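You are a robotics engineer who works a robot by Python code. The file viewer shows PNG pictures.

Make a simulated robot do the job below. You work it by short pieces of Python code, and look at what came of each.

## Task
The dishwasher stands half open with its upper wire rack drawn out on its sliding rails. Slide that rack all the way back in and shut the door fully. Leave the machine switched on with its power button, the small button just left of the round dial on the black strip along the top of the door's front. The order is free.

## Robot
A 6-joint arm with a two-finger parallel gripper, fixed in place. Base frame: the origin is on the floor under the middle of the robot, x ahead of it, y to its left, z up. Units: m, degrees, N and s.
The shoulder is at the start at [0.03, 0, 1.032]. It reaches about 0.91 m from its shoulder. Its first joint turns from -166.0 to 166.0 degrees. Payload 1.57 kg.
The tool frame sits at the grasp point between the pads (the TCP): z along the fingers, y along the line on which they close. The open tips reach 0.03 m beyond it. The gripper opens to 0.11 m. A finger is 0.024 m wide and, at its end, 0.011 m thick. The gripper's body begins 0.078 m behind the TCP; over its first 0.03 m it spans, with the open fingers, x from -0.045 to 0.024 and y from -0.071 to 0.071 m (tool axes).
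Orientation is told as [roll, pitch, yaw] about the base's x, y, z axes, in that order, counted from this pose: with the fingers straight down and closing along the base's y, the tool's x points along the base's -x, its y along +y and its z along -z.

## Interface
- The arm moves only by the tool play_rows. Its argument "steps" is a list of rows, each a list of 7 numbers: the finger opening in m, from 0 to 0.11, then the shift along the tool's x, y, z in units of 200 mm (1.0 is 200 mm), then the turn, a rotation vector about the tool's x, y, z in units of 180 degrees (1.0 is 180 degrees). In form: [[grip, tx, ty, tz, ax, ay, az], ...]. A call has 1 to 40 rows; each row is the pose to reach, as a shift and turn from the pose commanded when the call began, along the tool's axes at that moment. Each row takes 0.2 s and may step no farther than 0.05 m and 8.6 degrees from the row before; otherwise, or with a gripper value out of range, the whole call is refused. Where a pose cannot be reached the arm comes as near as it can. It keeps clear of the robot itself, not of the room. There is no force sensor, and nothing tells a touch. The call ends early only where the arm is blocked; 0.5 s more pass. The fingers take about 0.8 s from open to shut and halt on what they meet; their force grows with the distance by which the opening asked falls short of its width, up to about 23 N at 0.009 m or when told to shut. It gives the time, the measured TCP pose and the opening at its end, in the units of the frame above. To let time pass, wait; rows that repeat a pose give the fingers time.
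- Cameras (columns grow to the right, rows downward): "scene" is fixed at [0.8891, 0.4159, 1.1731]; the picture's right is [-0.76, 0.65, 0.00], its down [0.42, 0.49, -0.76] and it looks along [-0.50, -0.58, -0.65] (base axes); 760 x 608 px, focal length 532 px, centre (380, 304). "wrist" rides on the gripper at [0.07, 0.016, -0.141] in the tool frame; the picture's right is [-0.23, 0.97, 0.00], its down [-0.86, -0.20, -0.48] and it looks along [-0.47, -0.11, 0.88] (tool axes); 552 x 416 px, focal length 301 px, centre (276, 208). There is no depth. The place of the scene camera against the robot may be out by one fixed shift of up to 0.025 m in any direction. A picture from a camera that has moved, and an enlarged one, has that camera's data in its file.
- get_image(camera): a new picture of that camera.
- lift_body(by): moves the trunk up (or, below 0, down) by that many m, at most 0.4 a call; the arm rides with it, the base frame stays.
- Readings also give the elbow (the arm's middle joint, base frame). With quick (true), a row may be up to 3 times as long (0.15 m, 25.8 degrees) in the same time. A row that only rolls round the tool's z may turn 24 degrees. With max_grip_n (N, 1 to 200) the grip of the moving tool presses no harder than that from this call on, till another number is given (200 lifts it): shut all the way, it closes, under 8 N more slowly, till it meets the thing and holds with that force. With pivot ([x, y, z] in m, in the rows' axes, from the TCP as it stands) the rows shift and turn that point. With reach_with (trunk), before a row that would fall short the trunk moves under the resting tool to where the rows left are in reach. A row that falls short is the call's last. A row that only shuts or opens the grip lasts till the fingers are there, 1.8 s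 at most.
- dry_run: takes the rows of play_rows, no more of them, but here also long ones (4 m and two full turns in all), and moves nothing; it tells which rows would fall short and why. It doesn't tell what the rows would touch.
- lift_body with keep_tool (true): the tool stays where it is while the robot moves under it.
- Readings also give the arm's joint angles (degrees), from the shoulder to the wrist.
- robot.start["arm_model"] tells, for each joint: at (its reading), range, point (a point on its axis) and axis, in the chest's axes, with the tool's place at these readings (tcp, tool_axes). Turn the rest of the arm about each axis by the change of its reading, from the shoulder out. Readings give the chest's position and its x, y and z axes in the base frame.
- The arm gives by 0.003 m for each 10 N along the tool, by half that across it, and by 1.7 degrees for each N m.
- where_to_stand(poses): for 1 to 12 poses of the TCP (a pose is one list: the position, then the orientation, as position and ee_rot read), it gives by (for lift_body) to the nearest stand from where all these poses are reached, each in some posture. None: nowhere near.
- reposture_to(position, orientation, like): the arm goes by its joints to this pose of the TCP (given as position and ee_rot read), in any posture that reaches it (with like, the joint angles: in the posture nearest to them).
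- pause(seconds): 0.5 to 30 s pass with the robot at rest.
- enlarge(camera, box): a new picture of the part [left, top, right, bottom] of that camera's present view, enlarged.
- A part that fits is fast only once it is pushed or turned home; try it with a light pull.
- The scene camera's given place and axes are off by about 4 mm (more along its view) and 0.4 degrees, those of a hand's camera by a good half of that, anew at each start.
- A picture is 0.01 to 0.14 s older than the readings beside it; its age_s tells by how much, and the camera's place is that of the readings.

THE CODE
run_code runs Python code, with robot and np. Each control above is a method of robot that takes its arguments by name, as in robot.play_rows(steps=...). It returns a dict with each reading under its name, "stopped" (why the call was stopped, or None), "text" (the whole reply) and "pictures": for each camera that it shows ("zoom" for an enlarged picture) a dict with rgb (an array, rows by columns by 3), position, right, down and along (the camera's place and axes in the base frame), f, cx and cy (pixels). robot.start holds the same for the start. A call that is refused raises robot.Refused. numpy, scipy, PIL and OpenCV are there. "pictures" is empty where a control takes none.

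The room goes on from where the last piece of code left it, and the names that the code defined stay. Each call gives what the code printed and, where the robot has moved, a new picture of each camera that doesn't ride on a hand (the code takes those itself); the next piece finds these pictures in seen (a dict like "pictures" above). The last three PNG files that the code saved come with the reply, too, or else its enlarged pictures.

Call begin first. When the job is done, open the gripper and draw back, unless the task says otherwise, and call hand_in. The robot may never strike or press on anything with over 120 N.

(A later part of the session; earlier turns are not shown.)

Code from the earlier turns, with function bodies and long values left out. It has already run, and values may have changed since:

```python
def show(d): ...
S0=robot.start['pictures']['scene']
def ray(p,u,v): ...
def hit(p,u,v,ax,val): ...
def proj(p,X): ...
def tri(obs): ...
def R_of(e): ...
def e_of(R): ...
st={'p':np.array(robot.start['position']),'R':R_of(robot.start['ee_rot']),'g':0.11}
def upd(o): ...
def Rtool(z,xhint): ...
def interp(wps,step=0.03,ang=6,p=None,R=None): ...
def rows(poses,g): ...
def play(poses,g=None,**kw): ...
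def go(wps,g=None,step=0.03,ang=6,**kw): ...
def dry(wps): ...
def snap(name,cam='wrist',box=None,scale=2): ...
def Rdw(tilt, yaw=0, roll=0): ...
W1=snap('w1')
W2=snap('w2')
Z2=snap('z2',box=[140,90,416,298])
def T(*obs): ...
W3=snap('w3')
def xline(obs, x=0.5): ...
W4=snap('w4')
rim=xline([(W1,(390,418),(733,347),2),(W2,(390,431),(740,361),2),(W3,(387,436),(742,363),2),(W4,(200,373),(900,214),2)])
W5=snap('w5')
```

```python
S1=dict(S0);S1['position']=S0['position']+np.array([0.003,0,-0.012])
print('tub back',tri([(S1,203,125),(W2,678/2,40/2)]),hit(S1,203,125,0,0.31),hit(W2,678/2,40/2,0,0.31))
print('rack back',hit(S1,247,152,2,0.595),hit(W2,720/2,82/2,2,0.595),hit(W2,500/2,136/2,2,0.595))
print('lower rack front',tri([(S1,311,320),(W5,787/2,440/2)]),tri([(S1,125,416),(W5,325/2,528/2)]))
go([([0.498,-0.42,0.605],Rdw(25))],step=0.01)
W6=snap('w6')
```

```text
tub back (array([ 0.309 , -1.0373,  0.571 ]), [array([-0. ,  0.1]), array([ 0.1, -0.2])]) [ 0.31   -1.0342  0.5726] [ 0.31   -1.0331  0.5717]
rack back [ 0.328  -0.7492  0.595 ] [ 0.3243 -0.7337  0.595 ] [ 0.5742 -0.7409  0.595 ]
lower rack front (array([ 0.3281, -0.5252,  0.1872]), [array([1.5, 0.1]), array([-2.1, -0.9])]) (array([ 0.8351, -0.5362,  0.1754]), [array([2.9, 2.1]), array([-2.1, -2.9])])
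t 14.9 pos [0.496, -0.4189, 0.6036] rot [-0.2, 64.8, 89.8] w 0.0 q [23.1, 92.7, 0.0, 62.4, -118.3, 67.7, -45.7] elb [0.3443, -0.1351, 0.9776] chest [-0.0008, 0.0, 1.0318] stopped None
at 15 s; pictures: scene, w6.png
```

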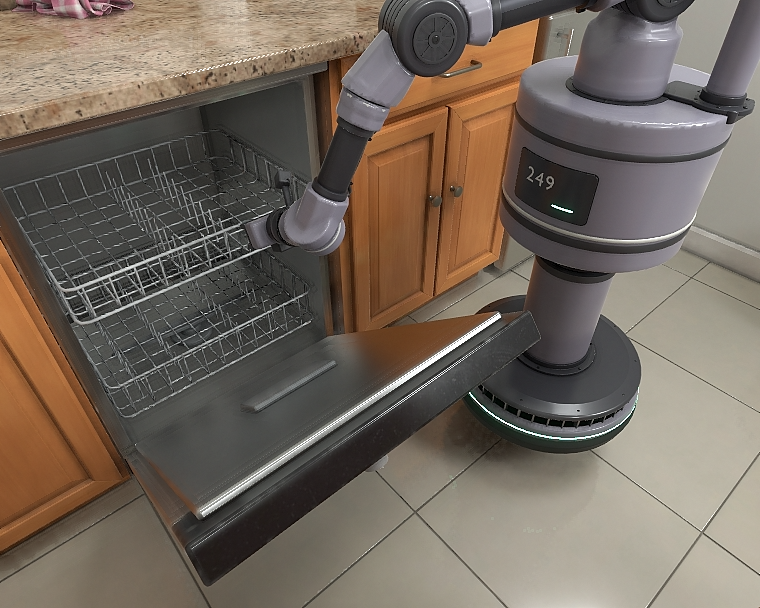

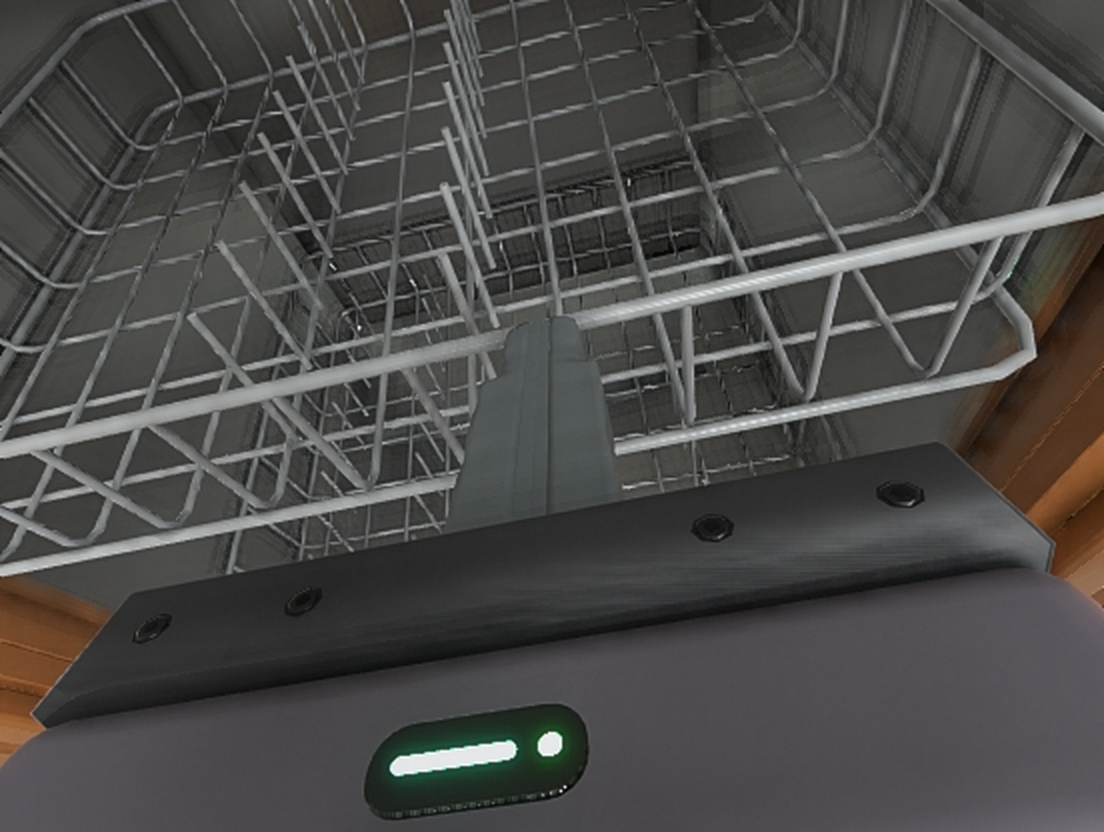

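```python
go([([0.498,-0.47,0.605],Rdw(25))],step=0.008)
def nudge(d,n=2,hold=1):
    d=np.array(d,float);p0=st['p'].copy()
    play([(p0+d*(i+1)/n,st['R']) for i in range(n)]+[(p0+d,st['R'])]*hold)
    return st['p']-p0
lag=0
for i in range(8):
    m=nudge([0,-0.006,0]);lag+=0.006+m[1];print('  moved',m,'lag',round(lag,4))
    if lag>0.004: break
W7=snap('w7')
```

```text
t 16.7 pos [0.4985, -0.4699, 0.6038] rot [-0.2, 64.8, 89.7] w 0.0 q [28.1, 95.9, 0.0, 53.0, -117.5, 63.5, -51.3] elb [0.328, -0.1587, 0.9618] chest [-0.0008, 0.0, 1.0318] stopped None
t 17.3 pos [0.4995, -0.4767, 0.6042] rot [-0.3, 64.8, 89.7] w 0.0 q [28.7, 96.3, 0.0, 51.9, -117.4, 63.0, -51.9] elb [0.3268, -0.164, 0.9569] chest [-0.0008, 0.0, 1.0318] stopped None
  moved [ 0.001  -0.0068  0.0004] lag -0.0008
t 18.0 pos [0.4984, -0.4837, 0.6043] rot [-0.2, 64.8, 89.8] w 0.0 q [29.3, 96.7, 0.0, 50.7, -117.2, 62.5, -52.6] elb [0.3252, -0.1664, 0.9576] chest [-0.0008, 0.0, 1.0318] stopped None
  moved [-0.0011 -0.007   0.0001] lag -0.0018
t 18.7 pos [0.4997, -0.4885, 0.6051] rot [-0.3, 64.8, 89.7] w 0.0 q [29.8, 97.3, 0.0, 49.4, -116.9, 62.0, -53.4] elb [0.3193, -0.1709, 0.9524] chest [-0.0008, 0.0001, 1.0318] stopped None
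  moved [ 0.0013 -0.0048  0.0008] lag -0.0006
t 19.4 pos [0.4997, -0.4885, 0.6052] rot [-0.1, 64.7, 89.8] w 0.0 q [29.9, 97.3, 0.0, 49.0, -116.5, 61.7, -53.8] elb [0.3193, -0.1709, 0.9524] chest [-0.0014, 0.0012, 1.0317] stopped None
  moved [0.     0.     0.0001] lag 0.0054
at 19 s; pictures: scene, w7.png
```

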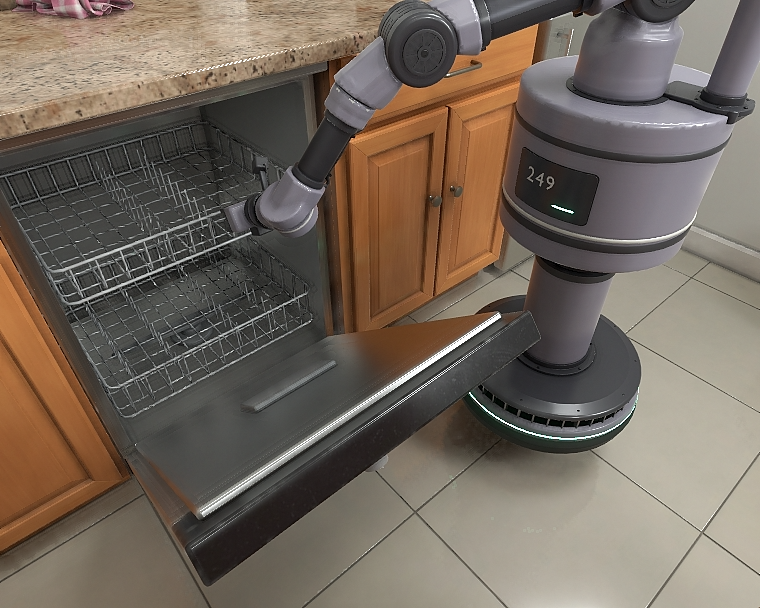

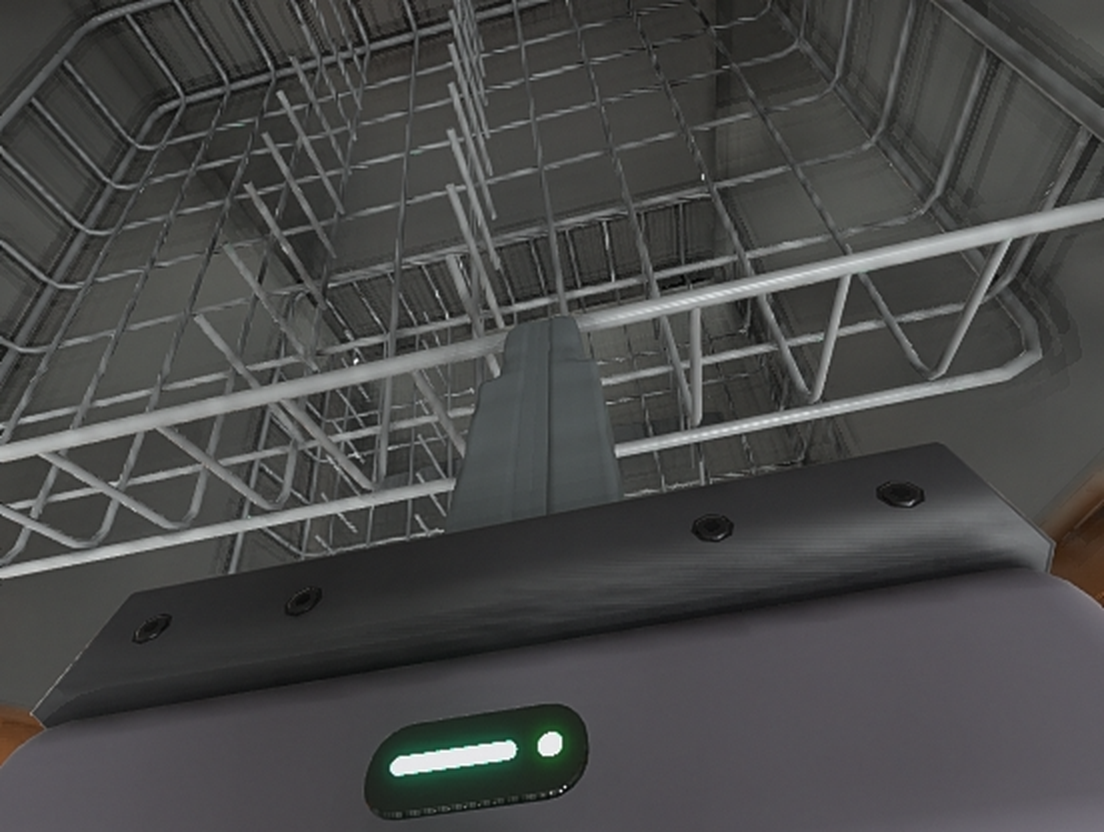

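```python
print(nudge([0,-0.003,0],n=1,hold=2))
print(nudge([0,0.03,0],n=3))
go([([0.498,-0.30,0.66],Rdw(25))])
W8=snap('w8')
snap('z8',cam='scene',box=[0,90,400,450],scale=1);
```

```text
t 20.1 pos [0.4997, -0.4886, 0.6053] rot [0.0, 64.5, 90.1] w 0.0 q [29.9, 97.3, 0.0, 49.1, -116.4, 61.5, -53.8] elb [0.3202, -0.1679, 0.9508] chest [-0.0014, 0.0016, 1.0317] stopped None
[ 0.     -0.0001  0.0001]
t 21.2 pos [0.4997, -0.4686, 0.6044] rot [-0.3, 64.8, 89.7] w 0.0 q [27.9, 95.6, 0.0, 53.9, -117.9, 63.8, -50.6] elb [0.3299, -0.1566, 0.9605] chest [0.0001, 0.0002, 1.0322] stopped None
[ 0.      0.02   -0.0009]
t 22.9 pos [0.4981, -0.2989, 0.6607] rot [-0.1, 65.3, 89.9] w 0.0 q [9.6, 80.2, 0.0, 82.2, -112.1, 75.0, -40.3] elb [0.3683, -0.0577, 1.0539] chest [0.0002, -0.0001, 1.0322] stopped None
at 23 s; pictures: scene, w8.png, z8.png
```

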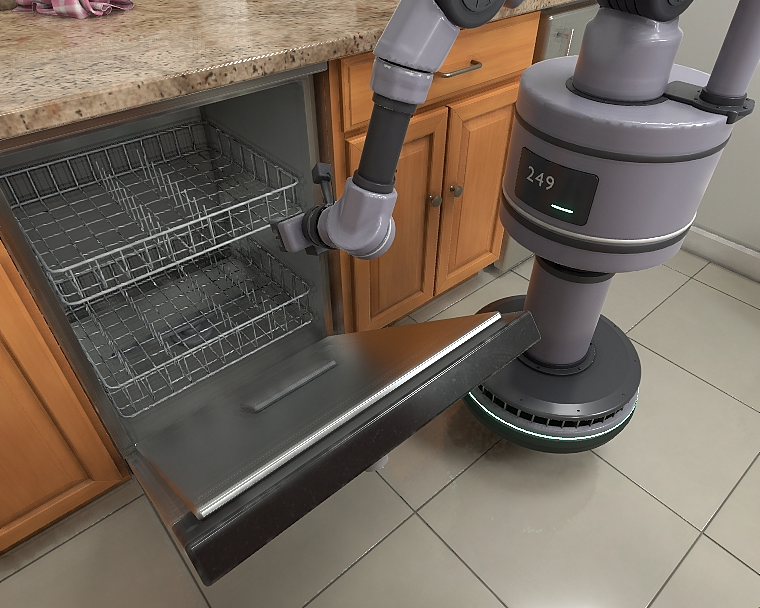

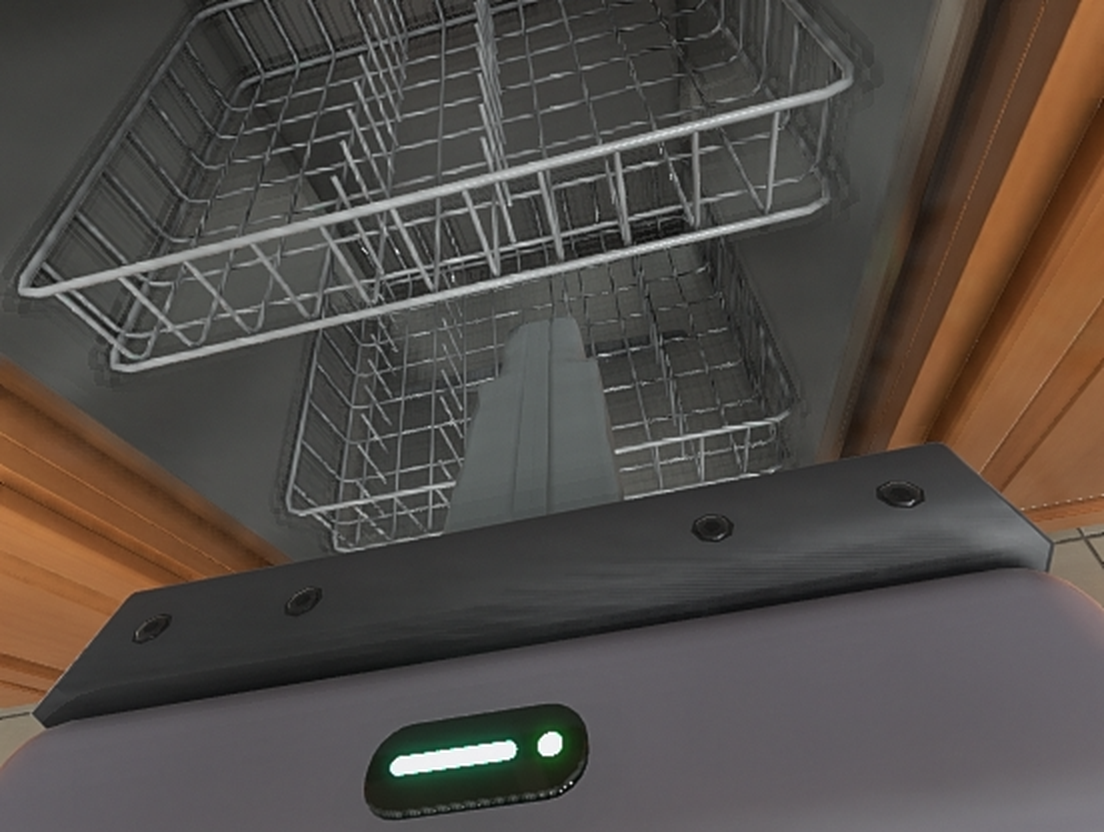

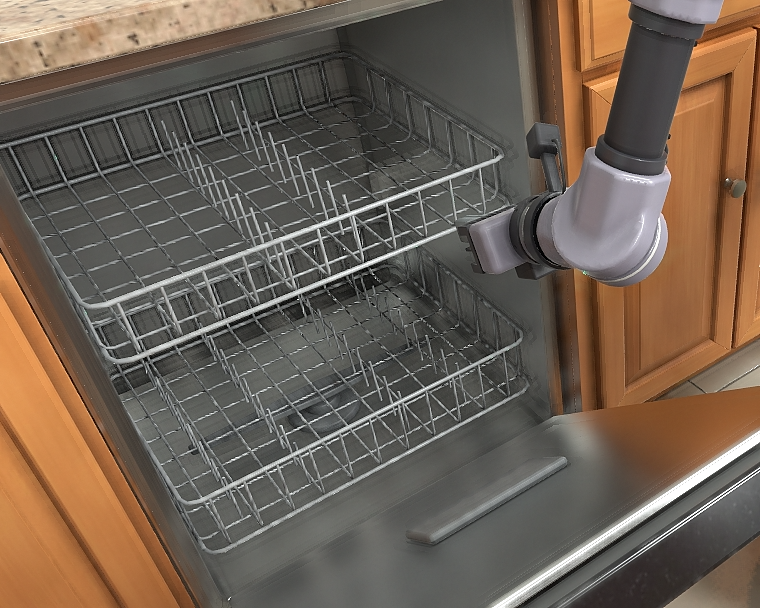

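```python
wp=[([0.49,-0.1,0.80],Rdw(45,0,60)),([0.45,0.2,0.78],Rdw(65,0,150)),([0.45,0.23,0.62],Rdw(65,0,180))]
dry(wp+[([0.45,0.23,0.5],Rdw(65,0,180))])
print(robot.where_to_stand(poses=[[0.45,0.23,0.5]+list(e_of(Rdw(65,0,180)))])['text'])
for uv in ((530,312),(541,339),(187,548),(208,586)):
    print(uv,hit(S1,*uv,0,0.285 if uv[0]>400 else 0.88))
```

```text
27 every row is in reach
by: 0.0
(530, 312) [0.285  0.0809 0.5939]
(541, 339) [0.285  0.1115 0.5557]
(187, 548) [0.88   0.1659 0.7393]
(208, 586) [0.88  0.191 0.715]
at 23 s; pictures: scene
```

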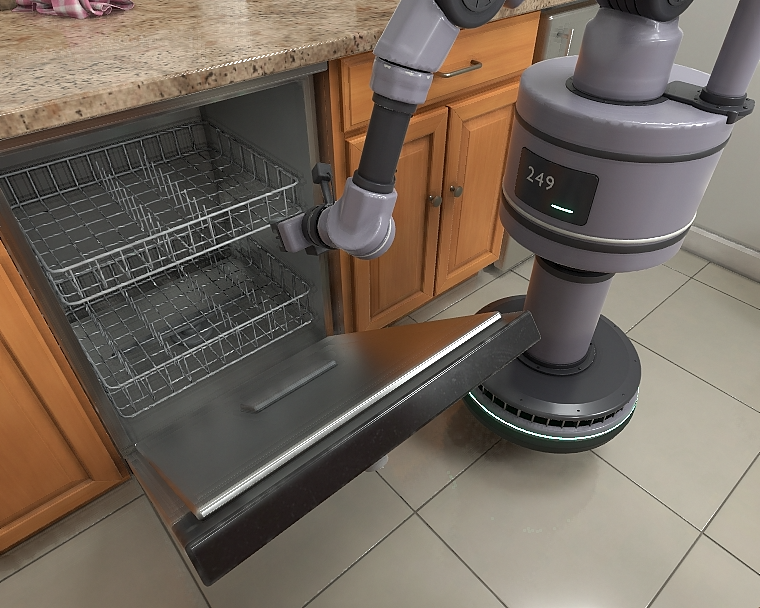

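```python
go(wp,ang=8,g=0.11)
W9=snap('w9')
```

```text
t 28.7 pos [0.4489, 0.2294, 0.6197] rot [0.1, -24.9, -90.1] w 0.1099 q [-38.3, 73.9, 0.0, 74.9, -41.1, 58.7, 132.4] elb [0.2967, 0.211, 1.0942] chest [-0.0, 0.0, 1.0322] stopped None
at 29 s; pictures: scene, w9.png
```

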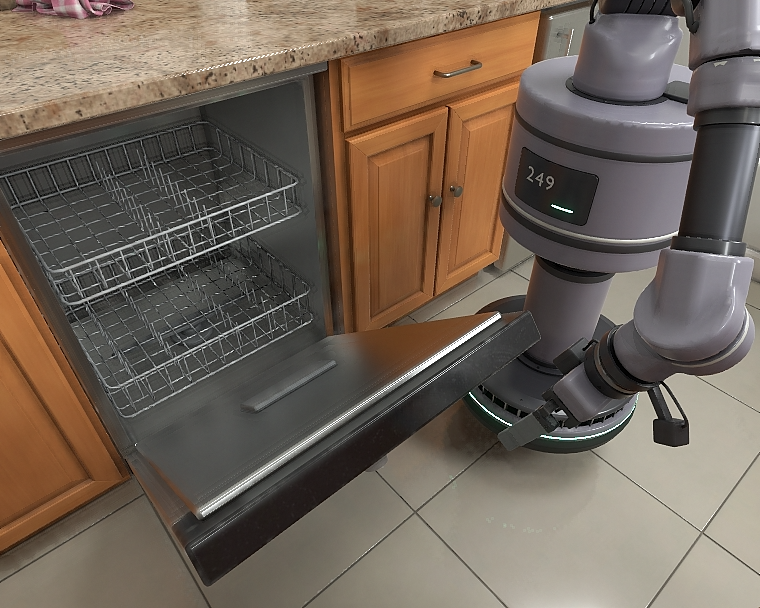

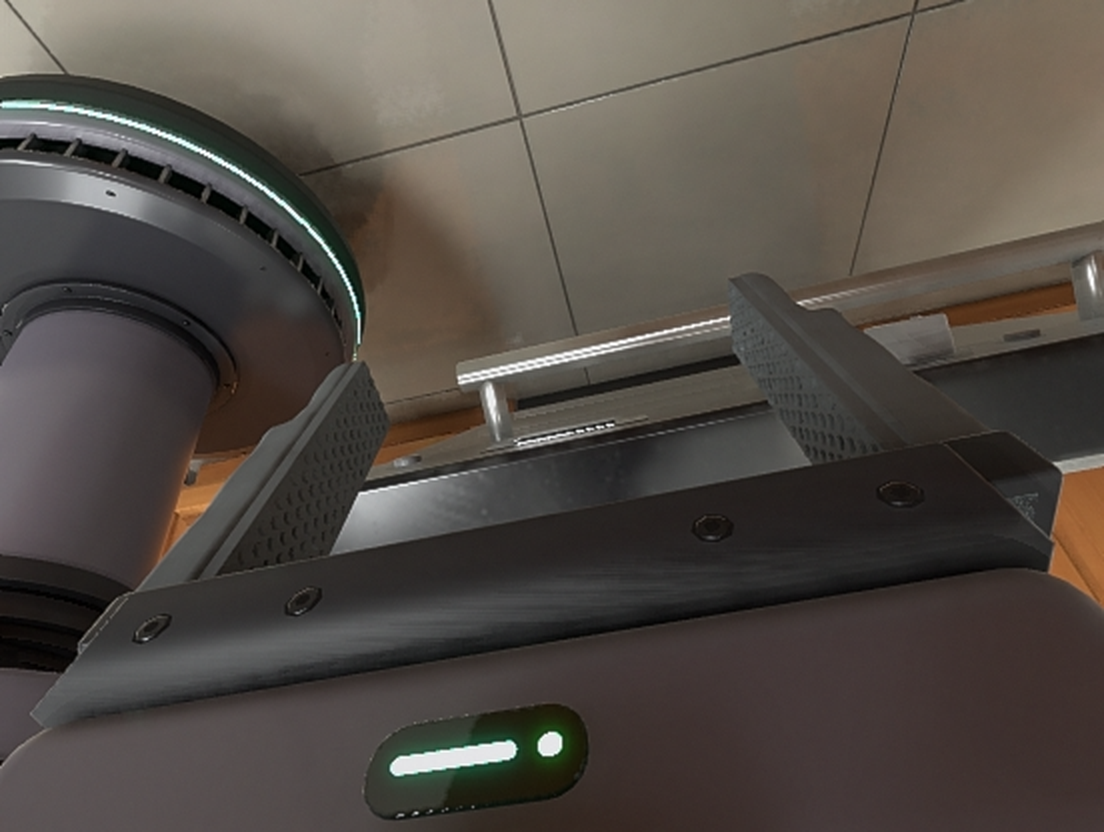

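```python
dry([([0.45,0.23,0.49],Rdw(65,0,180))])
go([([0.45,0.23,0.50],Rdw(65,0,180))])
W10=snap('w10')
```

```text
3 every row is in reach
t 30.0 pos [0.4487, 0.2286, 0.5005] rot [-0.2, -25.1, -90.2] w 0.1099 q [-38.3, 93.9, 0.0, 54.9, -41.1, 58.9, 132.2] elb [0.2965, 0.2076, 0.9711] chest [0.0001, 0.0, 1.0322] stopped None
at 30 s; pictures: scene, w10.png
```

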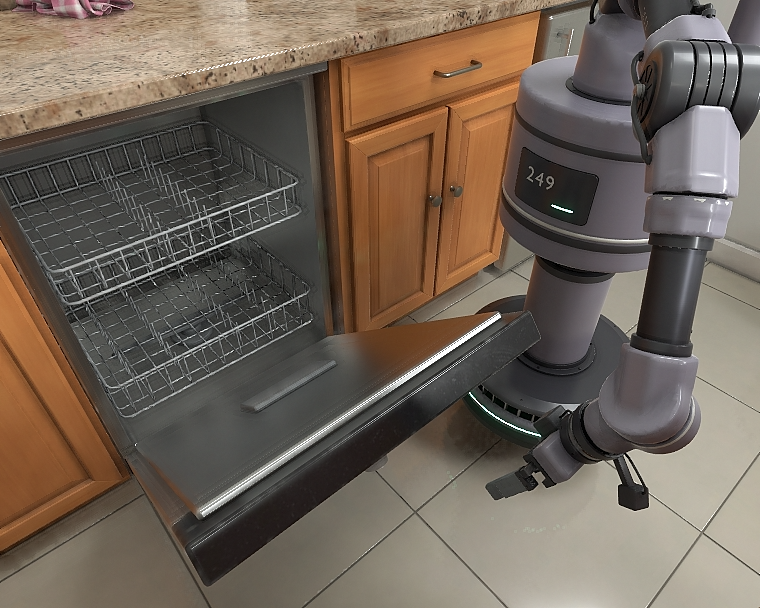

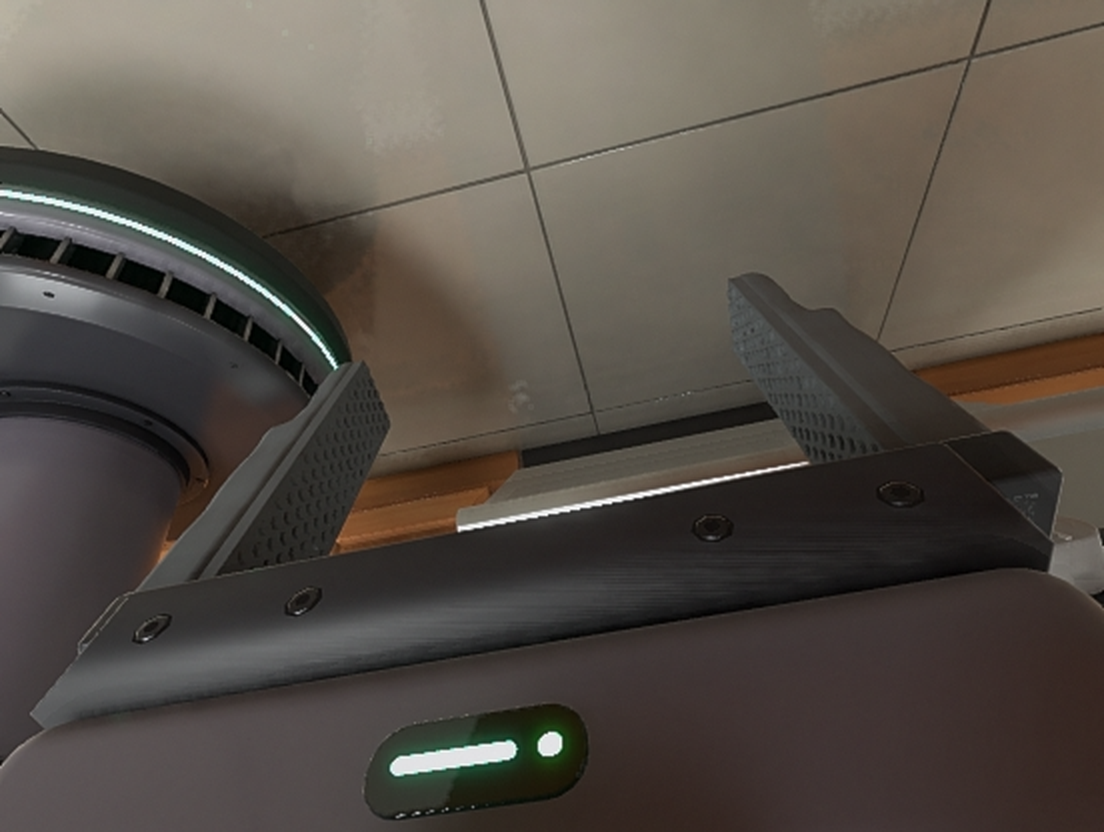

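```python
wp=[([0.41,0.19,0.545],Rdw(40,0,180))]
dry(wp);go(wp)
W11=snap('w11')
Z11=snap('z11',box=[140,90,416,298])
```

```text
4 every row is in reach
t 31.3 pos [0.4122, 0.1916, 0.5445] rot [0.4, -49.7, -90.1] w 0.1099 q [-44.8, 97.7, 0.0, 50.1, -60.6, 89.0, 130.8] elb [0.2666, 0.238, 0.9494] chest [-0.0, 0.0001, 1.0322] stopped None
at 31 s; pictures: scene, w11.png, z11.png
```

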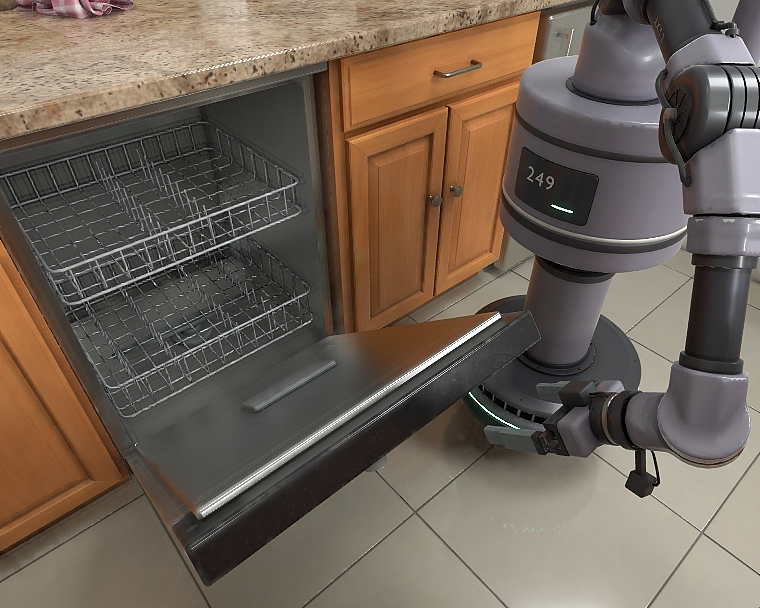

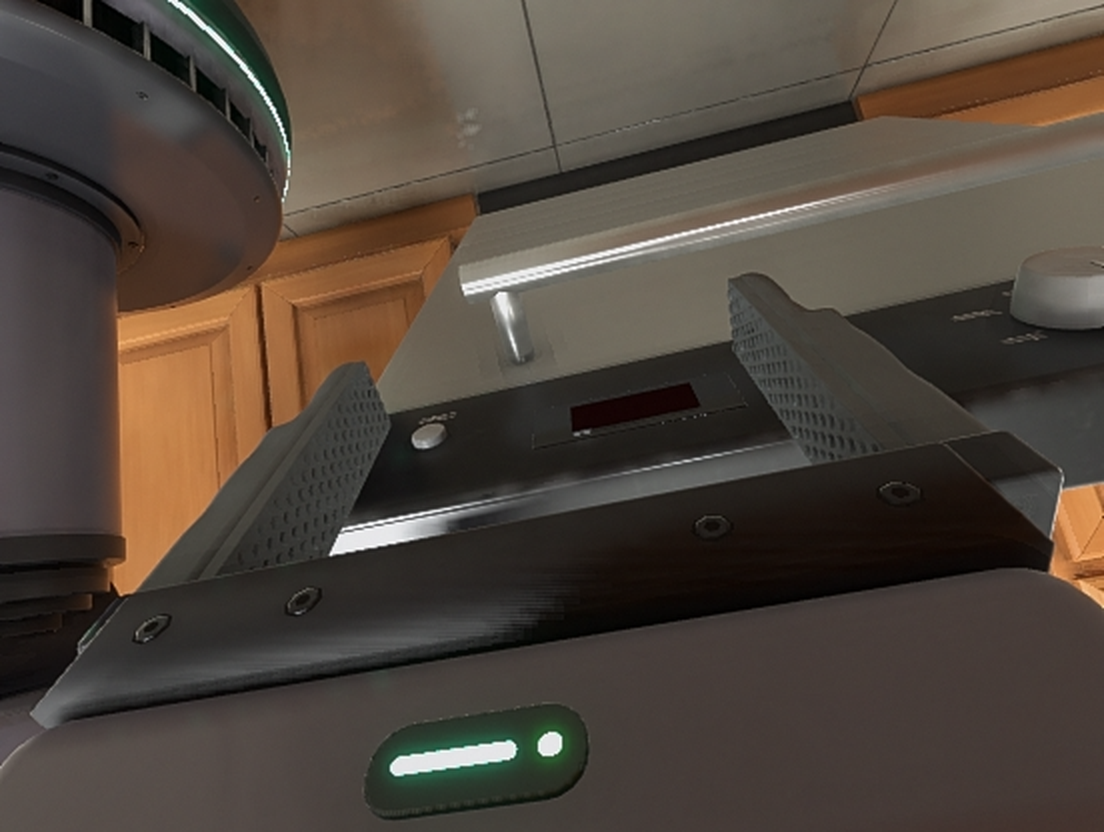

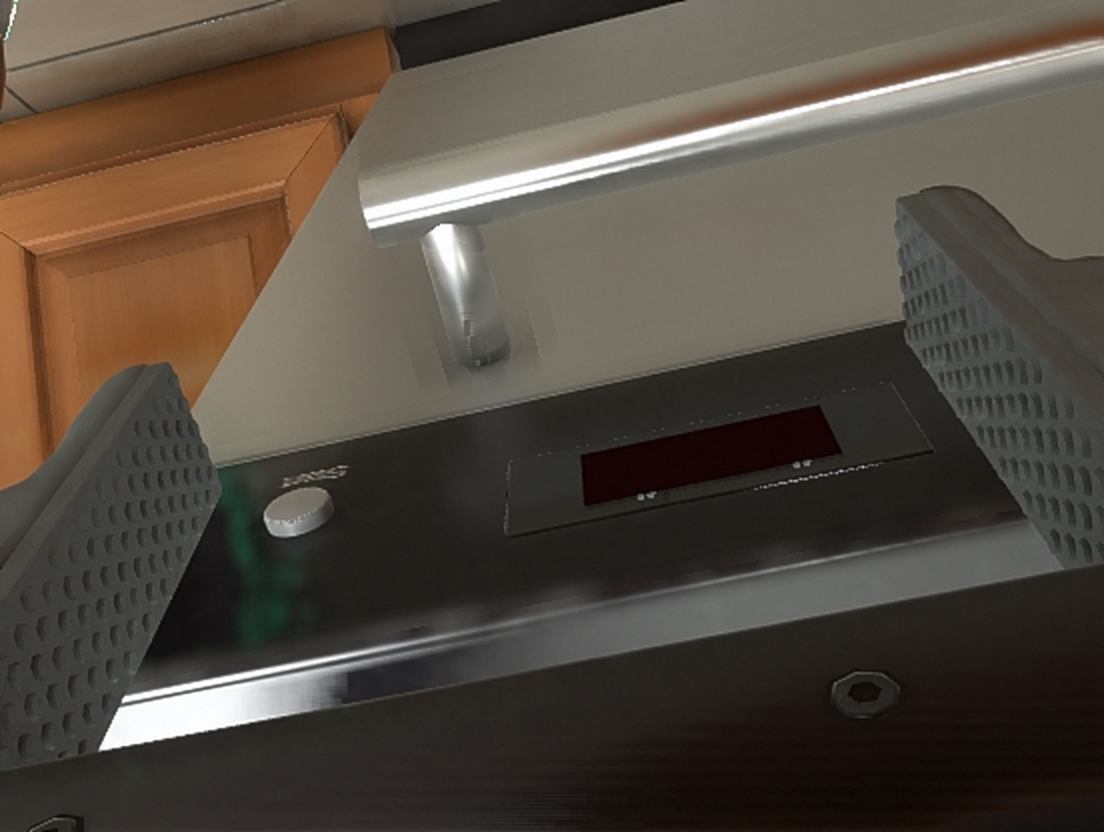

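```python
print('other button');T((W9,405,460,2),(W11,428,433,2))
print('handle end');T((W9,458,377,2),(W11,461,281,2))
print('post base');T((W9,502,441,2),(W11,520,357,2))
print('dial top');T((W9,905,322,2),(W11,1075,262,2))
print('top front edge');tf=xline([(W9,(360,495),(765,404),2),(W9,(930,369),(1100,335),2),(W11,(340,528),(785,439),2)],x=0.45)
print('bottom front edge');bf=xline([(W10,(522,469),(775,420),2),(W11,(479,216),(880,117),2),(W9,(520,409),(730,365),2)],x=0.55)
print('door bottom corners');T((W10,522,469,2),(W11,479,216,2))
xline([(W9,(360,495),(765,404),2),(S1,(541,339),(208,586),1),(W11,(340,528),(785,439),2)],x=0.45)
def hitplane(p,u,v,P0,n):
    o,d=ray(p,u,v);return o+d*((P0-o)@n)/(d@n)
P0=np.array([0.5,*tf]);P1=np.array([0.5,*bf]);dd=(P0-P1);print(np.linalg.norm(dd));dd/=np.linalg.norm(dd);nn=np.array([0,dd[2],-dd[1]])
print('angle',np.degrees(np.arctan2(dd[1],dd[2])))
for nm,uv in dict(btn=(299,515),disp1=(505,537),disp2=(935,451),disp3=(893,382),striplow=(560,393),post=(485,355)).items():
    X=hitplane(Z11,uv[0]/2,uv[1]/2,P0,nn);print(nm,X,'below top',(P0-X)@dd)
X=hitplane(W11,1010/2,310/2,P0,nn);print('dial edge',X,(P0-X)@dd)
X=hitplane(W9,1022/2,337/2,P0,nn);print('power',X,(P0-X)@dd)
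```

```text
other button
[0.3385 0.0778 0.5193] [array([ 0.4, -0.1]), array([-0.4,  0.2])]
handle end
[0.3572 0.0393 0.4284] [array([0.1, 0. ]), array([-0.1,  0. ])]
post base
[0.3783 0.0061 0.4682] [array([-0.2,  0.2]), array([ 0.3, -0.1])]
dial top
[0.6195 0.0928 0.5082] [array([-0.8,  0.8]), array([ 1.6, -0.9])]
top front edge
[0.118  0.5586] [-0.0015  0.0014  0.    ]
bottom front edge
[-0.4069  0.1143] [-0.0003  0.0003  0.    ]
door bottom corners
[ 0.2743 -0.543   0.0283] [array([-0.1,  0.3]), array([ 0. , -0.3])]
[0.1127 0.5576] [ 0.0007 -0.0004 -0.0004]
0.6876912046884122
angle 49.756897487534246
btn [0.3377 0.0728 0.5203] below top 0.059268643455241694
disp1 [0.3889 0.0952 0.5393] below top 0.029841109566876585
disp2 [0.4795 0.0957 0.5397] below top 0.02916977460183635
disp3 [0.4799 0.0696 0.5176] below top 0.06339772166625339
striplow [0.4022 0.0444 0.4963] below top 0.09644382275554562
post [0.3807 0.016  0.4723] below top 0.13357206991384168
dial edge [0.6044 0.0686 0.5168] 0.0646887626841081
power [0.6969 0.0517 0.5025] 0.08683297764872691
at 31 s; pictures: none, as the robot has not moved
```

```python
print(hit(W11,479/2,216/2,0,0.285),hit(W11,882/2,117/2,0,0.885))
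for y in (-0.42,-0.44,-0.46,-0.48): print(y,hit(W11,479/2,216/2,1,y),hit(W11,882/2,117/2,1,y),'tub top',hit(S1,327,63,1,y),'cab',hit(S1,346,140,1,y),hit(W2,958/2,3/2,1,y))
print('cab door corner',tri([(S1,346,140),(W2,958/2,3/2),(W1,943/2,23/2)]))
H=np.array([-0.475,0.12]);E0=np.array([0.115,0.558]);TH0=50.2
def door(th):
    a=np.radians(TH0-th);c,s=np.cos(a),np.sin(a);v=E0-H
    E=H+np.array([c*v[0]-s*v[1],s*v[0]+c*v[1]]);t=np.radians(th)
    return E,np.array([np.sin(t),np.cos(t)]),np.array([np.cos(t),-np.sin(t)])
def pushpose(th,x=0.53,gap=0,dep=0.04):
    E,d,n=door(th);phi=90-th
    t=52 if phi<=52 else np.interp(phi,[52,82],[52,15])
    R=Rdw(t,0,180)
    tip=E+dep*R[1:,2] if t>phi else E-dep*d
    tip=tip+gap*n
    return np.array([x,*tip])-R@np.array([-0.012,0,0.03]),R
print(door(0))
for th in (50,40,30,20,10,0): print(th,pushpose(th)[0])
dry([pushpose(50.2,gap=0.04)]+[pushpose(t) for t in np.arange(50,-1,-5)])
```

```text
[ 0.285  -0.479   0.0691] [ 0.885  -0.4763  0.0715]
-0.42 [ 0.2951 -0.42    0.1059] [ 0.8535 -0.42    0.1065] tub top [ 0.3021 -0.42    0.8706] cab [ 0.2666 -0.42    0.7157] [ 0.2638 -0.42    0.7046]
-0.44 [ 0.2917 -0.44    0.0934] [ 0.8647 -0.44    0.0941] tub top [ 0.288  -0.44    0.8637] cab [ 0.2516 -0.44    0.7051] [ 0.2521 -0.44    0.6987]
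-0.46 [ 0.2883 -0.46    0.0809] [ 0.8759 -0.46    0.0816] tub top [ 0.2738 -0.46    0.8567] cab [ 0.2367 -0.46    0.6944] [ 0.2403 -0.46    0.6928]
-0.48 [ 0.2848 -0.48    0.0685] [ 0.8871 -0.48    0.0692] tub top [ 0.2597 -0.48    0.8498] cab [ 0.2217 -0.48    0.6837] [ 0.2286 -0.48    0.6869]
cab door corner (array([ 0.2392, -0.4563,  0.694 ]), [array([0.2, 1. ]), array([ 2.8, -0.9]), array([-2. , -1.2])])
(array([-0.4338,  0.8537]), array([0., 1.]), array([ 1., -0.]))
50 [0.53   0.1168 0.5448]
40 [0.53   0.0314 0.6403]
30 [ 0.53   -0.0622  0.7114]
20 [ 0.53   -0.1671  0.7622]
10 [ 0.53   -0.2818  0.7935]
0 [ 0.53   -0.4018  0.8098]
24 would fall short: row 3 (row 3: the arm is stretched; short by 0.005 m and 0.0 degrees; another posture of the arm reaches the last pose; with reach_with the robot looks for a place from which the rows are in reach)
at 31 s; pictures: scene
```

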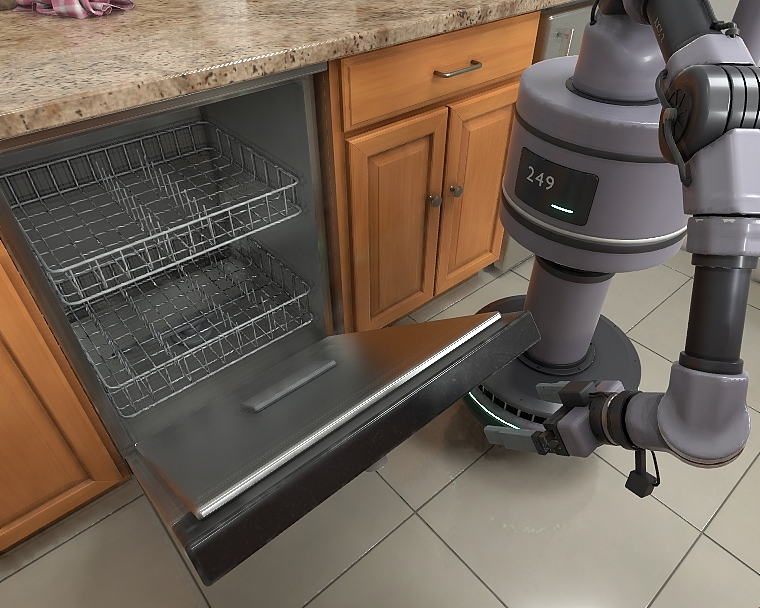

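```python
def pushpose(th,x=0.525,gap=0,dep=0.04):
    E,d,n=door(th);phi=90-th
    t=58 if phi<=56 else np.interp(phi,[56,84],[58,15])
    R=Rdw(t,0,180)
    tip=E+dep*R[1:,2] if t>phi else E-dep*d
    tip=tip+gap*n
    return np.array([x,*tip])-R@np.array([-0.012,0,0.03]),R
pre=pushpose(50.2,gap=0.02)
print(pre[0])
wp=[([0.47,0.18,0.56],Rdw(58,0,180)),pre]
dry(wp+[pushpose(t) for t in np.arange(50,-1,-5)])
```

```text
[0.525  0.1327 0.5278]
26 every row is in reach
at 31 s; pictures: scene
```

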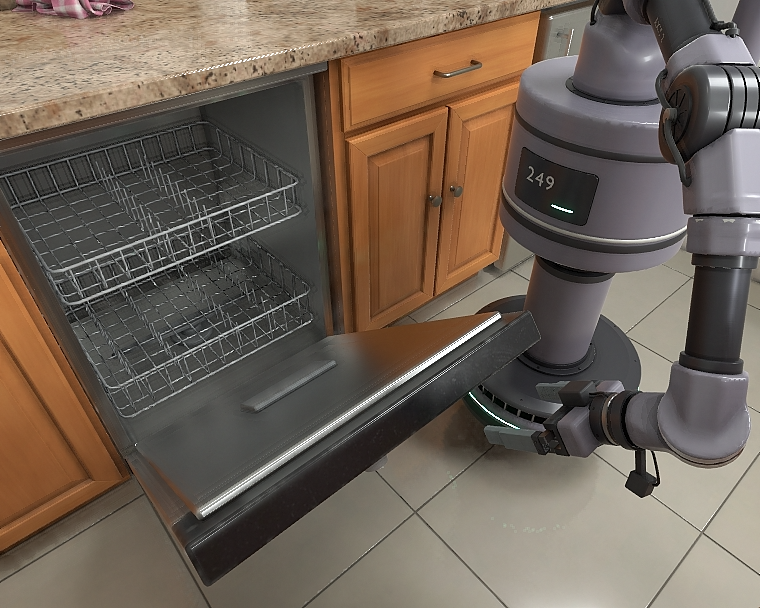

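```python
go(wp[:1],g=0.0);play([(st['p'],st['R'])])
go(wp[1:],step=0.015)
W12=snap('w12')
snap('z12',cam='scene',box=[330,380,530,540],scale=1);
```

```text
t 32.8 pos [0.4705, 0.1803, 0.5603] rot [-0.1, -32.3, -90.2] w 0.0 q [-35.2, 86.0, 0.0, 63.2, -49.6, 64.8, 131.9] elb [0.3129, 0.1985, 1.0185] chest [-0.0, 0.0001, 1.0322] stopped None
t 33.0 pos [0.4705, 0.1803, 0.5603] rot [-0.1, -32.3, -90.2] w 0.0 q [-35.2, 86.0, 0.0, 63.3, -49.6, 64.8, 131.9] elb [0.3129, 0.1985, 1.0185] chest [0.0001, 0.0001, 1.0322] stopped None
t 34.7 pos [0.5232, 0.1312, 0.5269] rot [-0.3, -32.1, -89.8] w 0.0 q [-27.8, 95.7, 0.0, 46.8, -52.1, 68.9, 121.6] elb [0.3301, 0.1585, 0.9623] chest [-0.0, 0.0001, 1.0322] stopped None
at 35 s; pictures: scene, w12.png, z12.png
```

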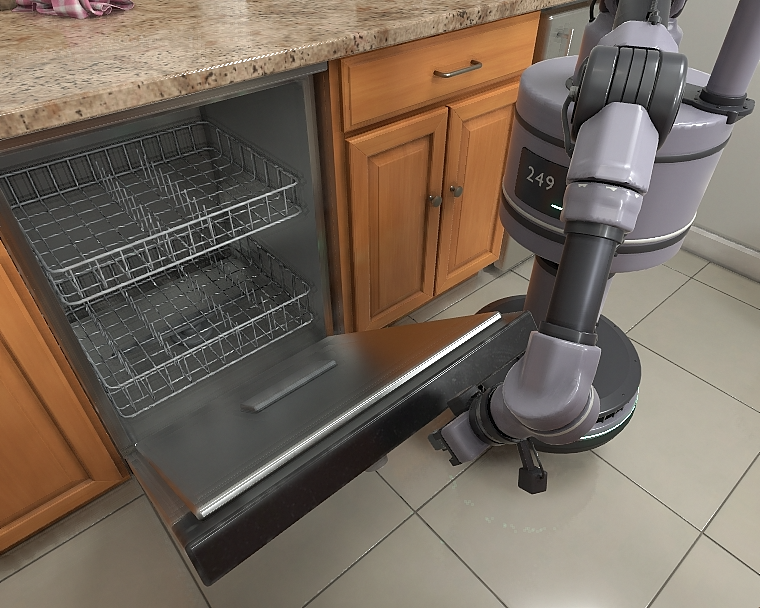

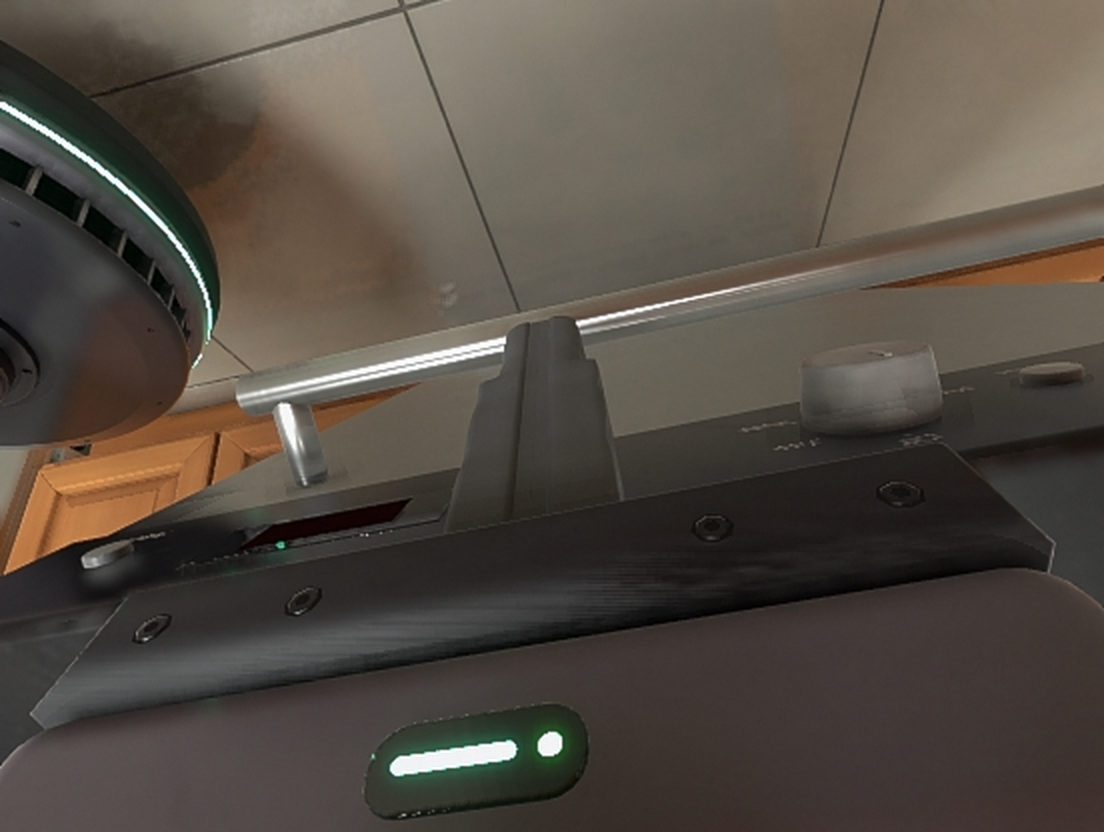

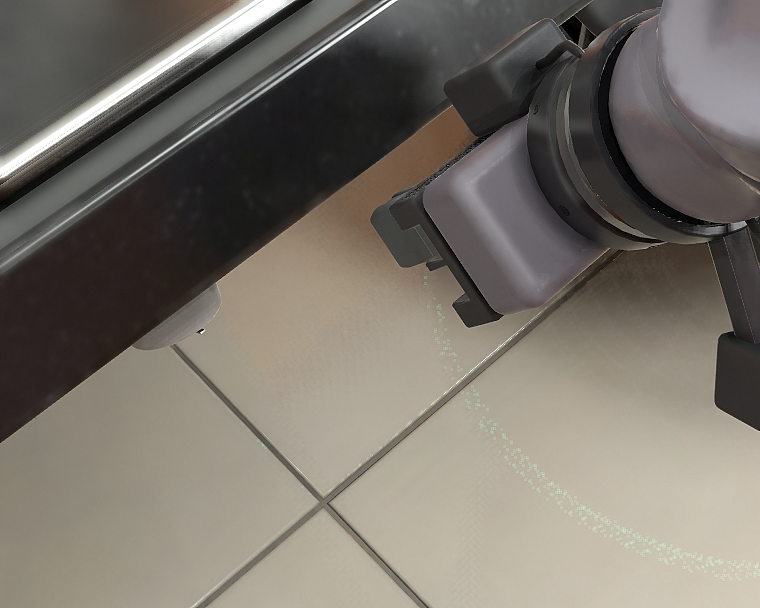

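```python
go([pushpose(50.2)],step=0.006)
go([pushpose(t) for t in np.arange(49.5,37.9,-0.75)],step=0.015)
W13=snap('w13')
```

```text
t 36.0 pos [0.5275, 0.1221, 0.5416] rot [-0.1, -32.0, -89.8] w 0.0 q [-26.8, 91.9, 0.0, 52.3, -52.6, 66.5, 123.2] elb [0.3367, 0.1546, 0.9832] chest [0.0005, 0.0004, 1.0321] stopped None
t 39.6 pos [0.5253, 0.0163, 0.6544] rot [0.2, -32.0, -89.8] w 0.0 q [-16.3, 68.4, 0.0, 83.7, -58.6, 54.7, 127.7] elb [0.3495, 0.0944, 1.1248] chest [0.0006, 0.0004, 1.0322] stopped None
at 40 s; pictures: scene, w13.png
```

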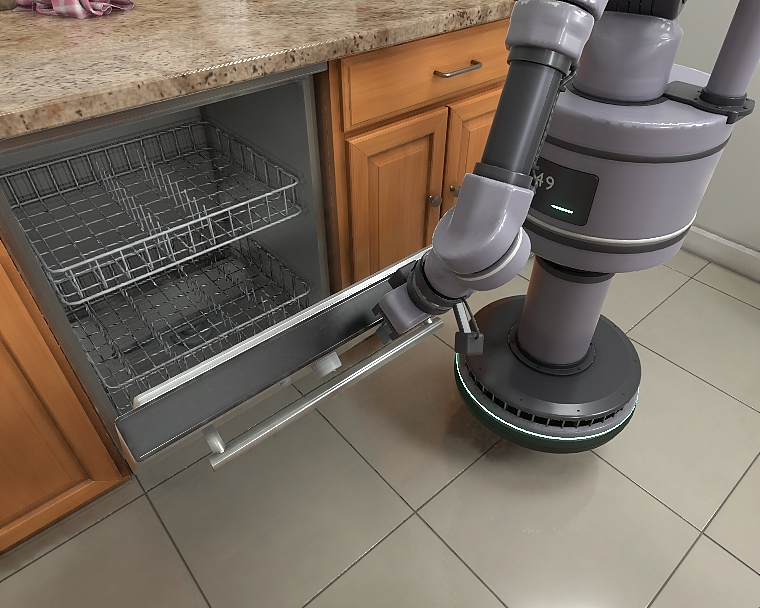

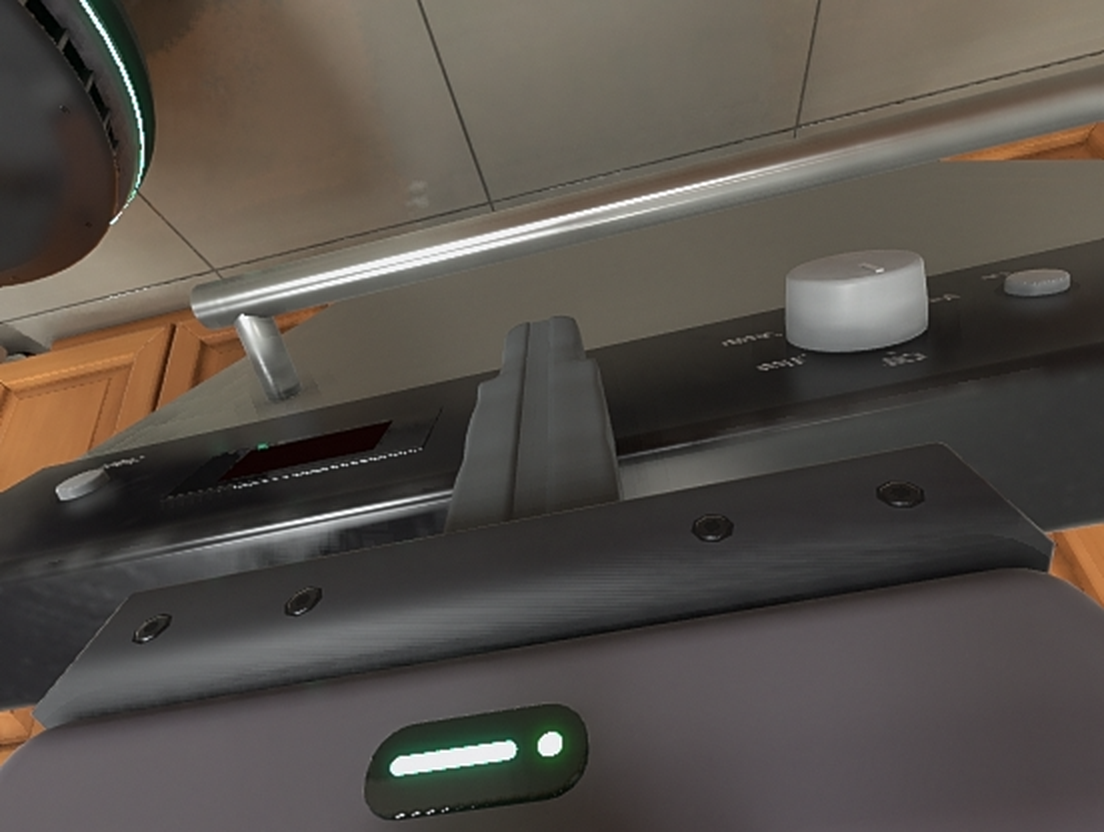

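```python
go([pushpose(t) for t in np.arange(37.5,13.9,-0.75)],step=0.015)
W14=snap('w14')
```

```text
t 46.3 pos [0.5232, -0.2308, 0.7885] rot [0.0, -61.8, -89.8] w 0.0 q [2.1, 60.6, 0.0, 92.6, -99.5, 75.6, 128.7] elb [0.3465, -0.0083, 1.1695] chest [0.0004, 0.0003, 1.0322] stopped None
at 46 s; pictures: scene, w14.png
```

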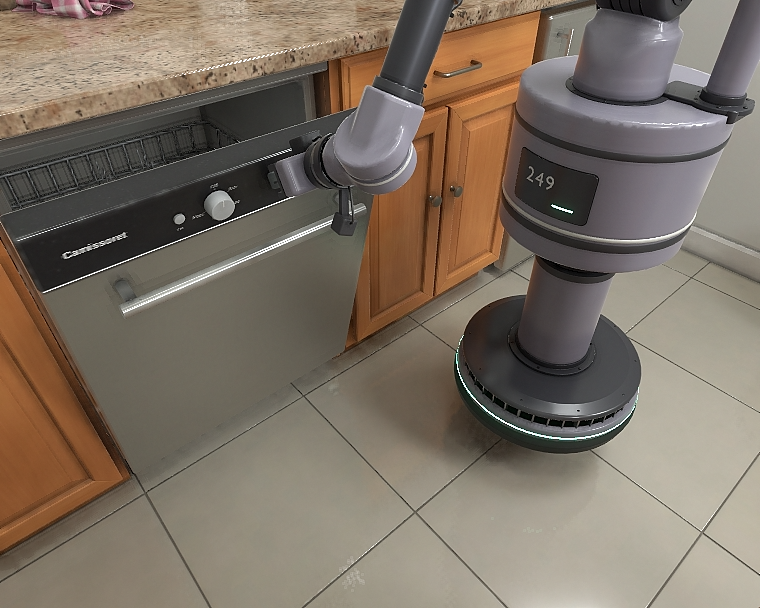

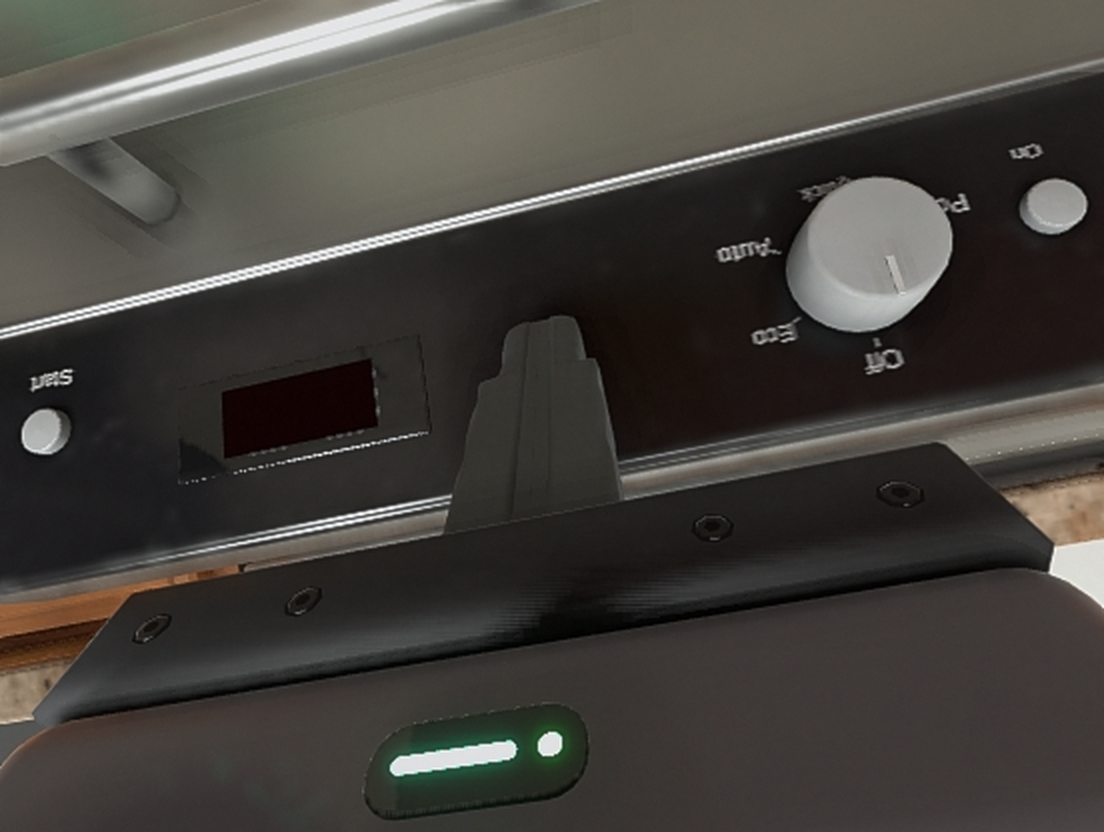

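```python
go([pushpose(t) for t in np.arange(13.5,2.9,-0.75)],step=0.015)
W15=snap('w15')
snap('z15',cam='scene',box=[0,30,400,350],scale=1);
```

```text
t 49.6 pos [0.5237, -0.3667, 0.8073] rot [-0.3, -75.0, -90.1] w 0.0 q [15.0, 67.0, 0.0, 84.6, -119.4, 82.8, 126.8] elb [0.348, -0.0882, 1.1329] chest [-0.0, 0.0001, 1.0322] stopped None
at 50 s; pictures: scene, w15.png, z15.png
```

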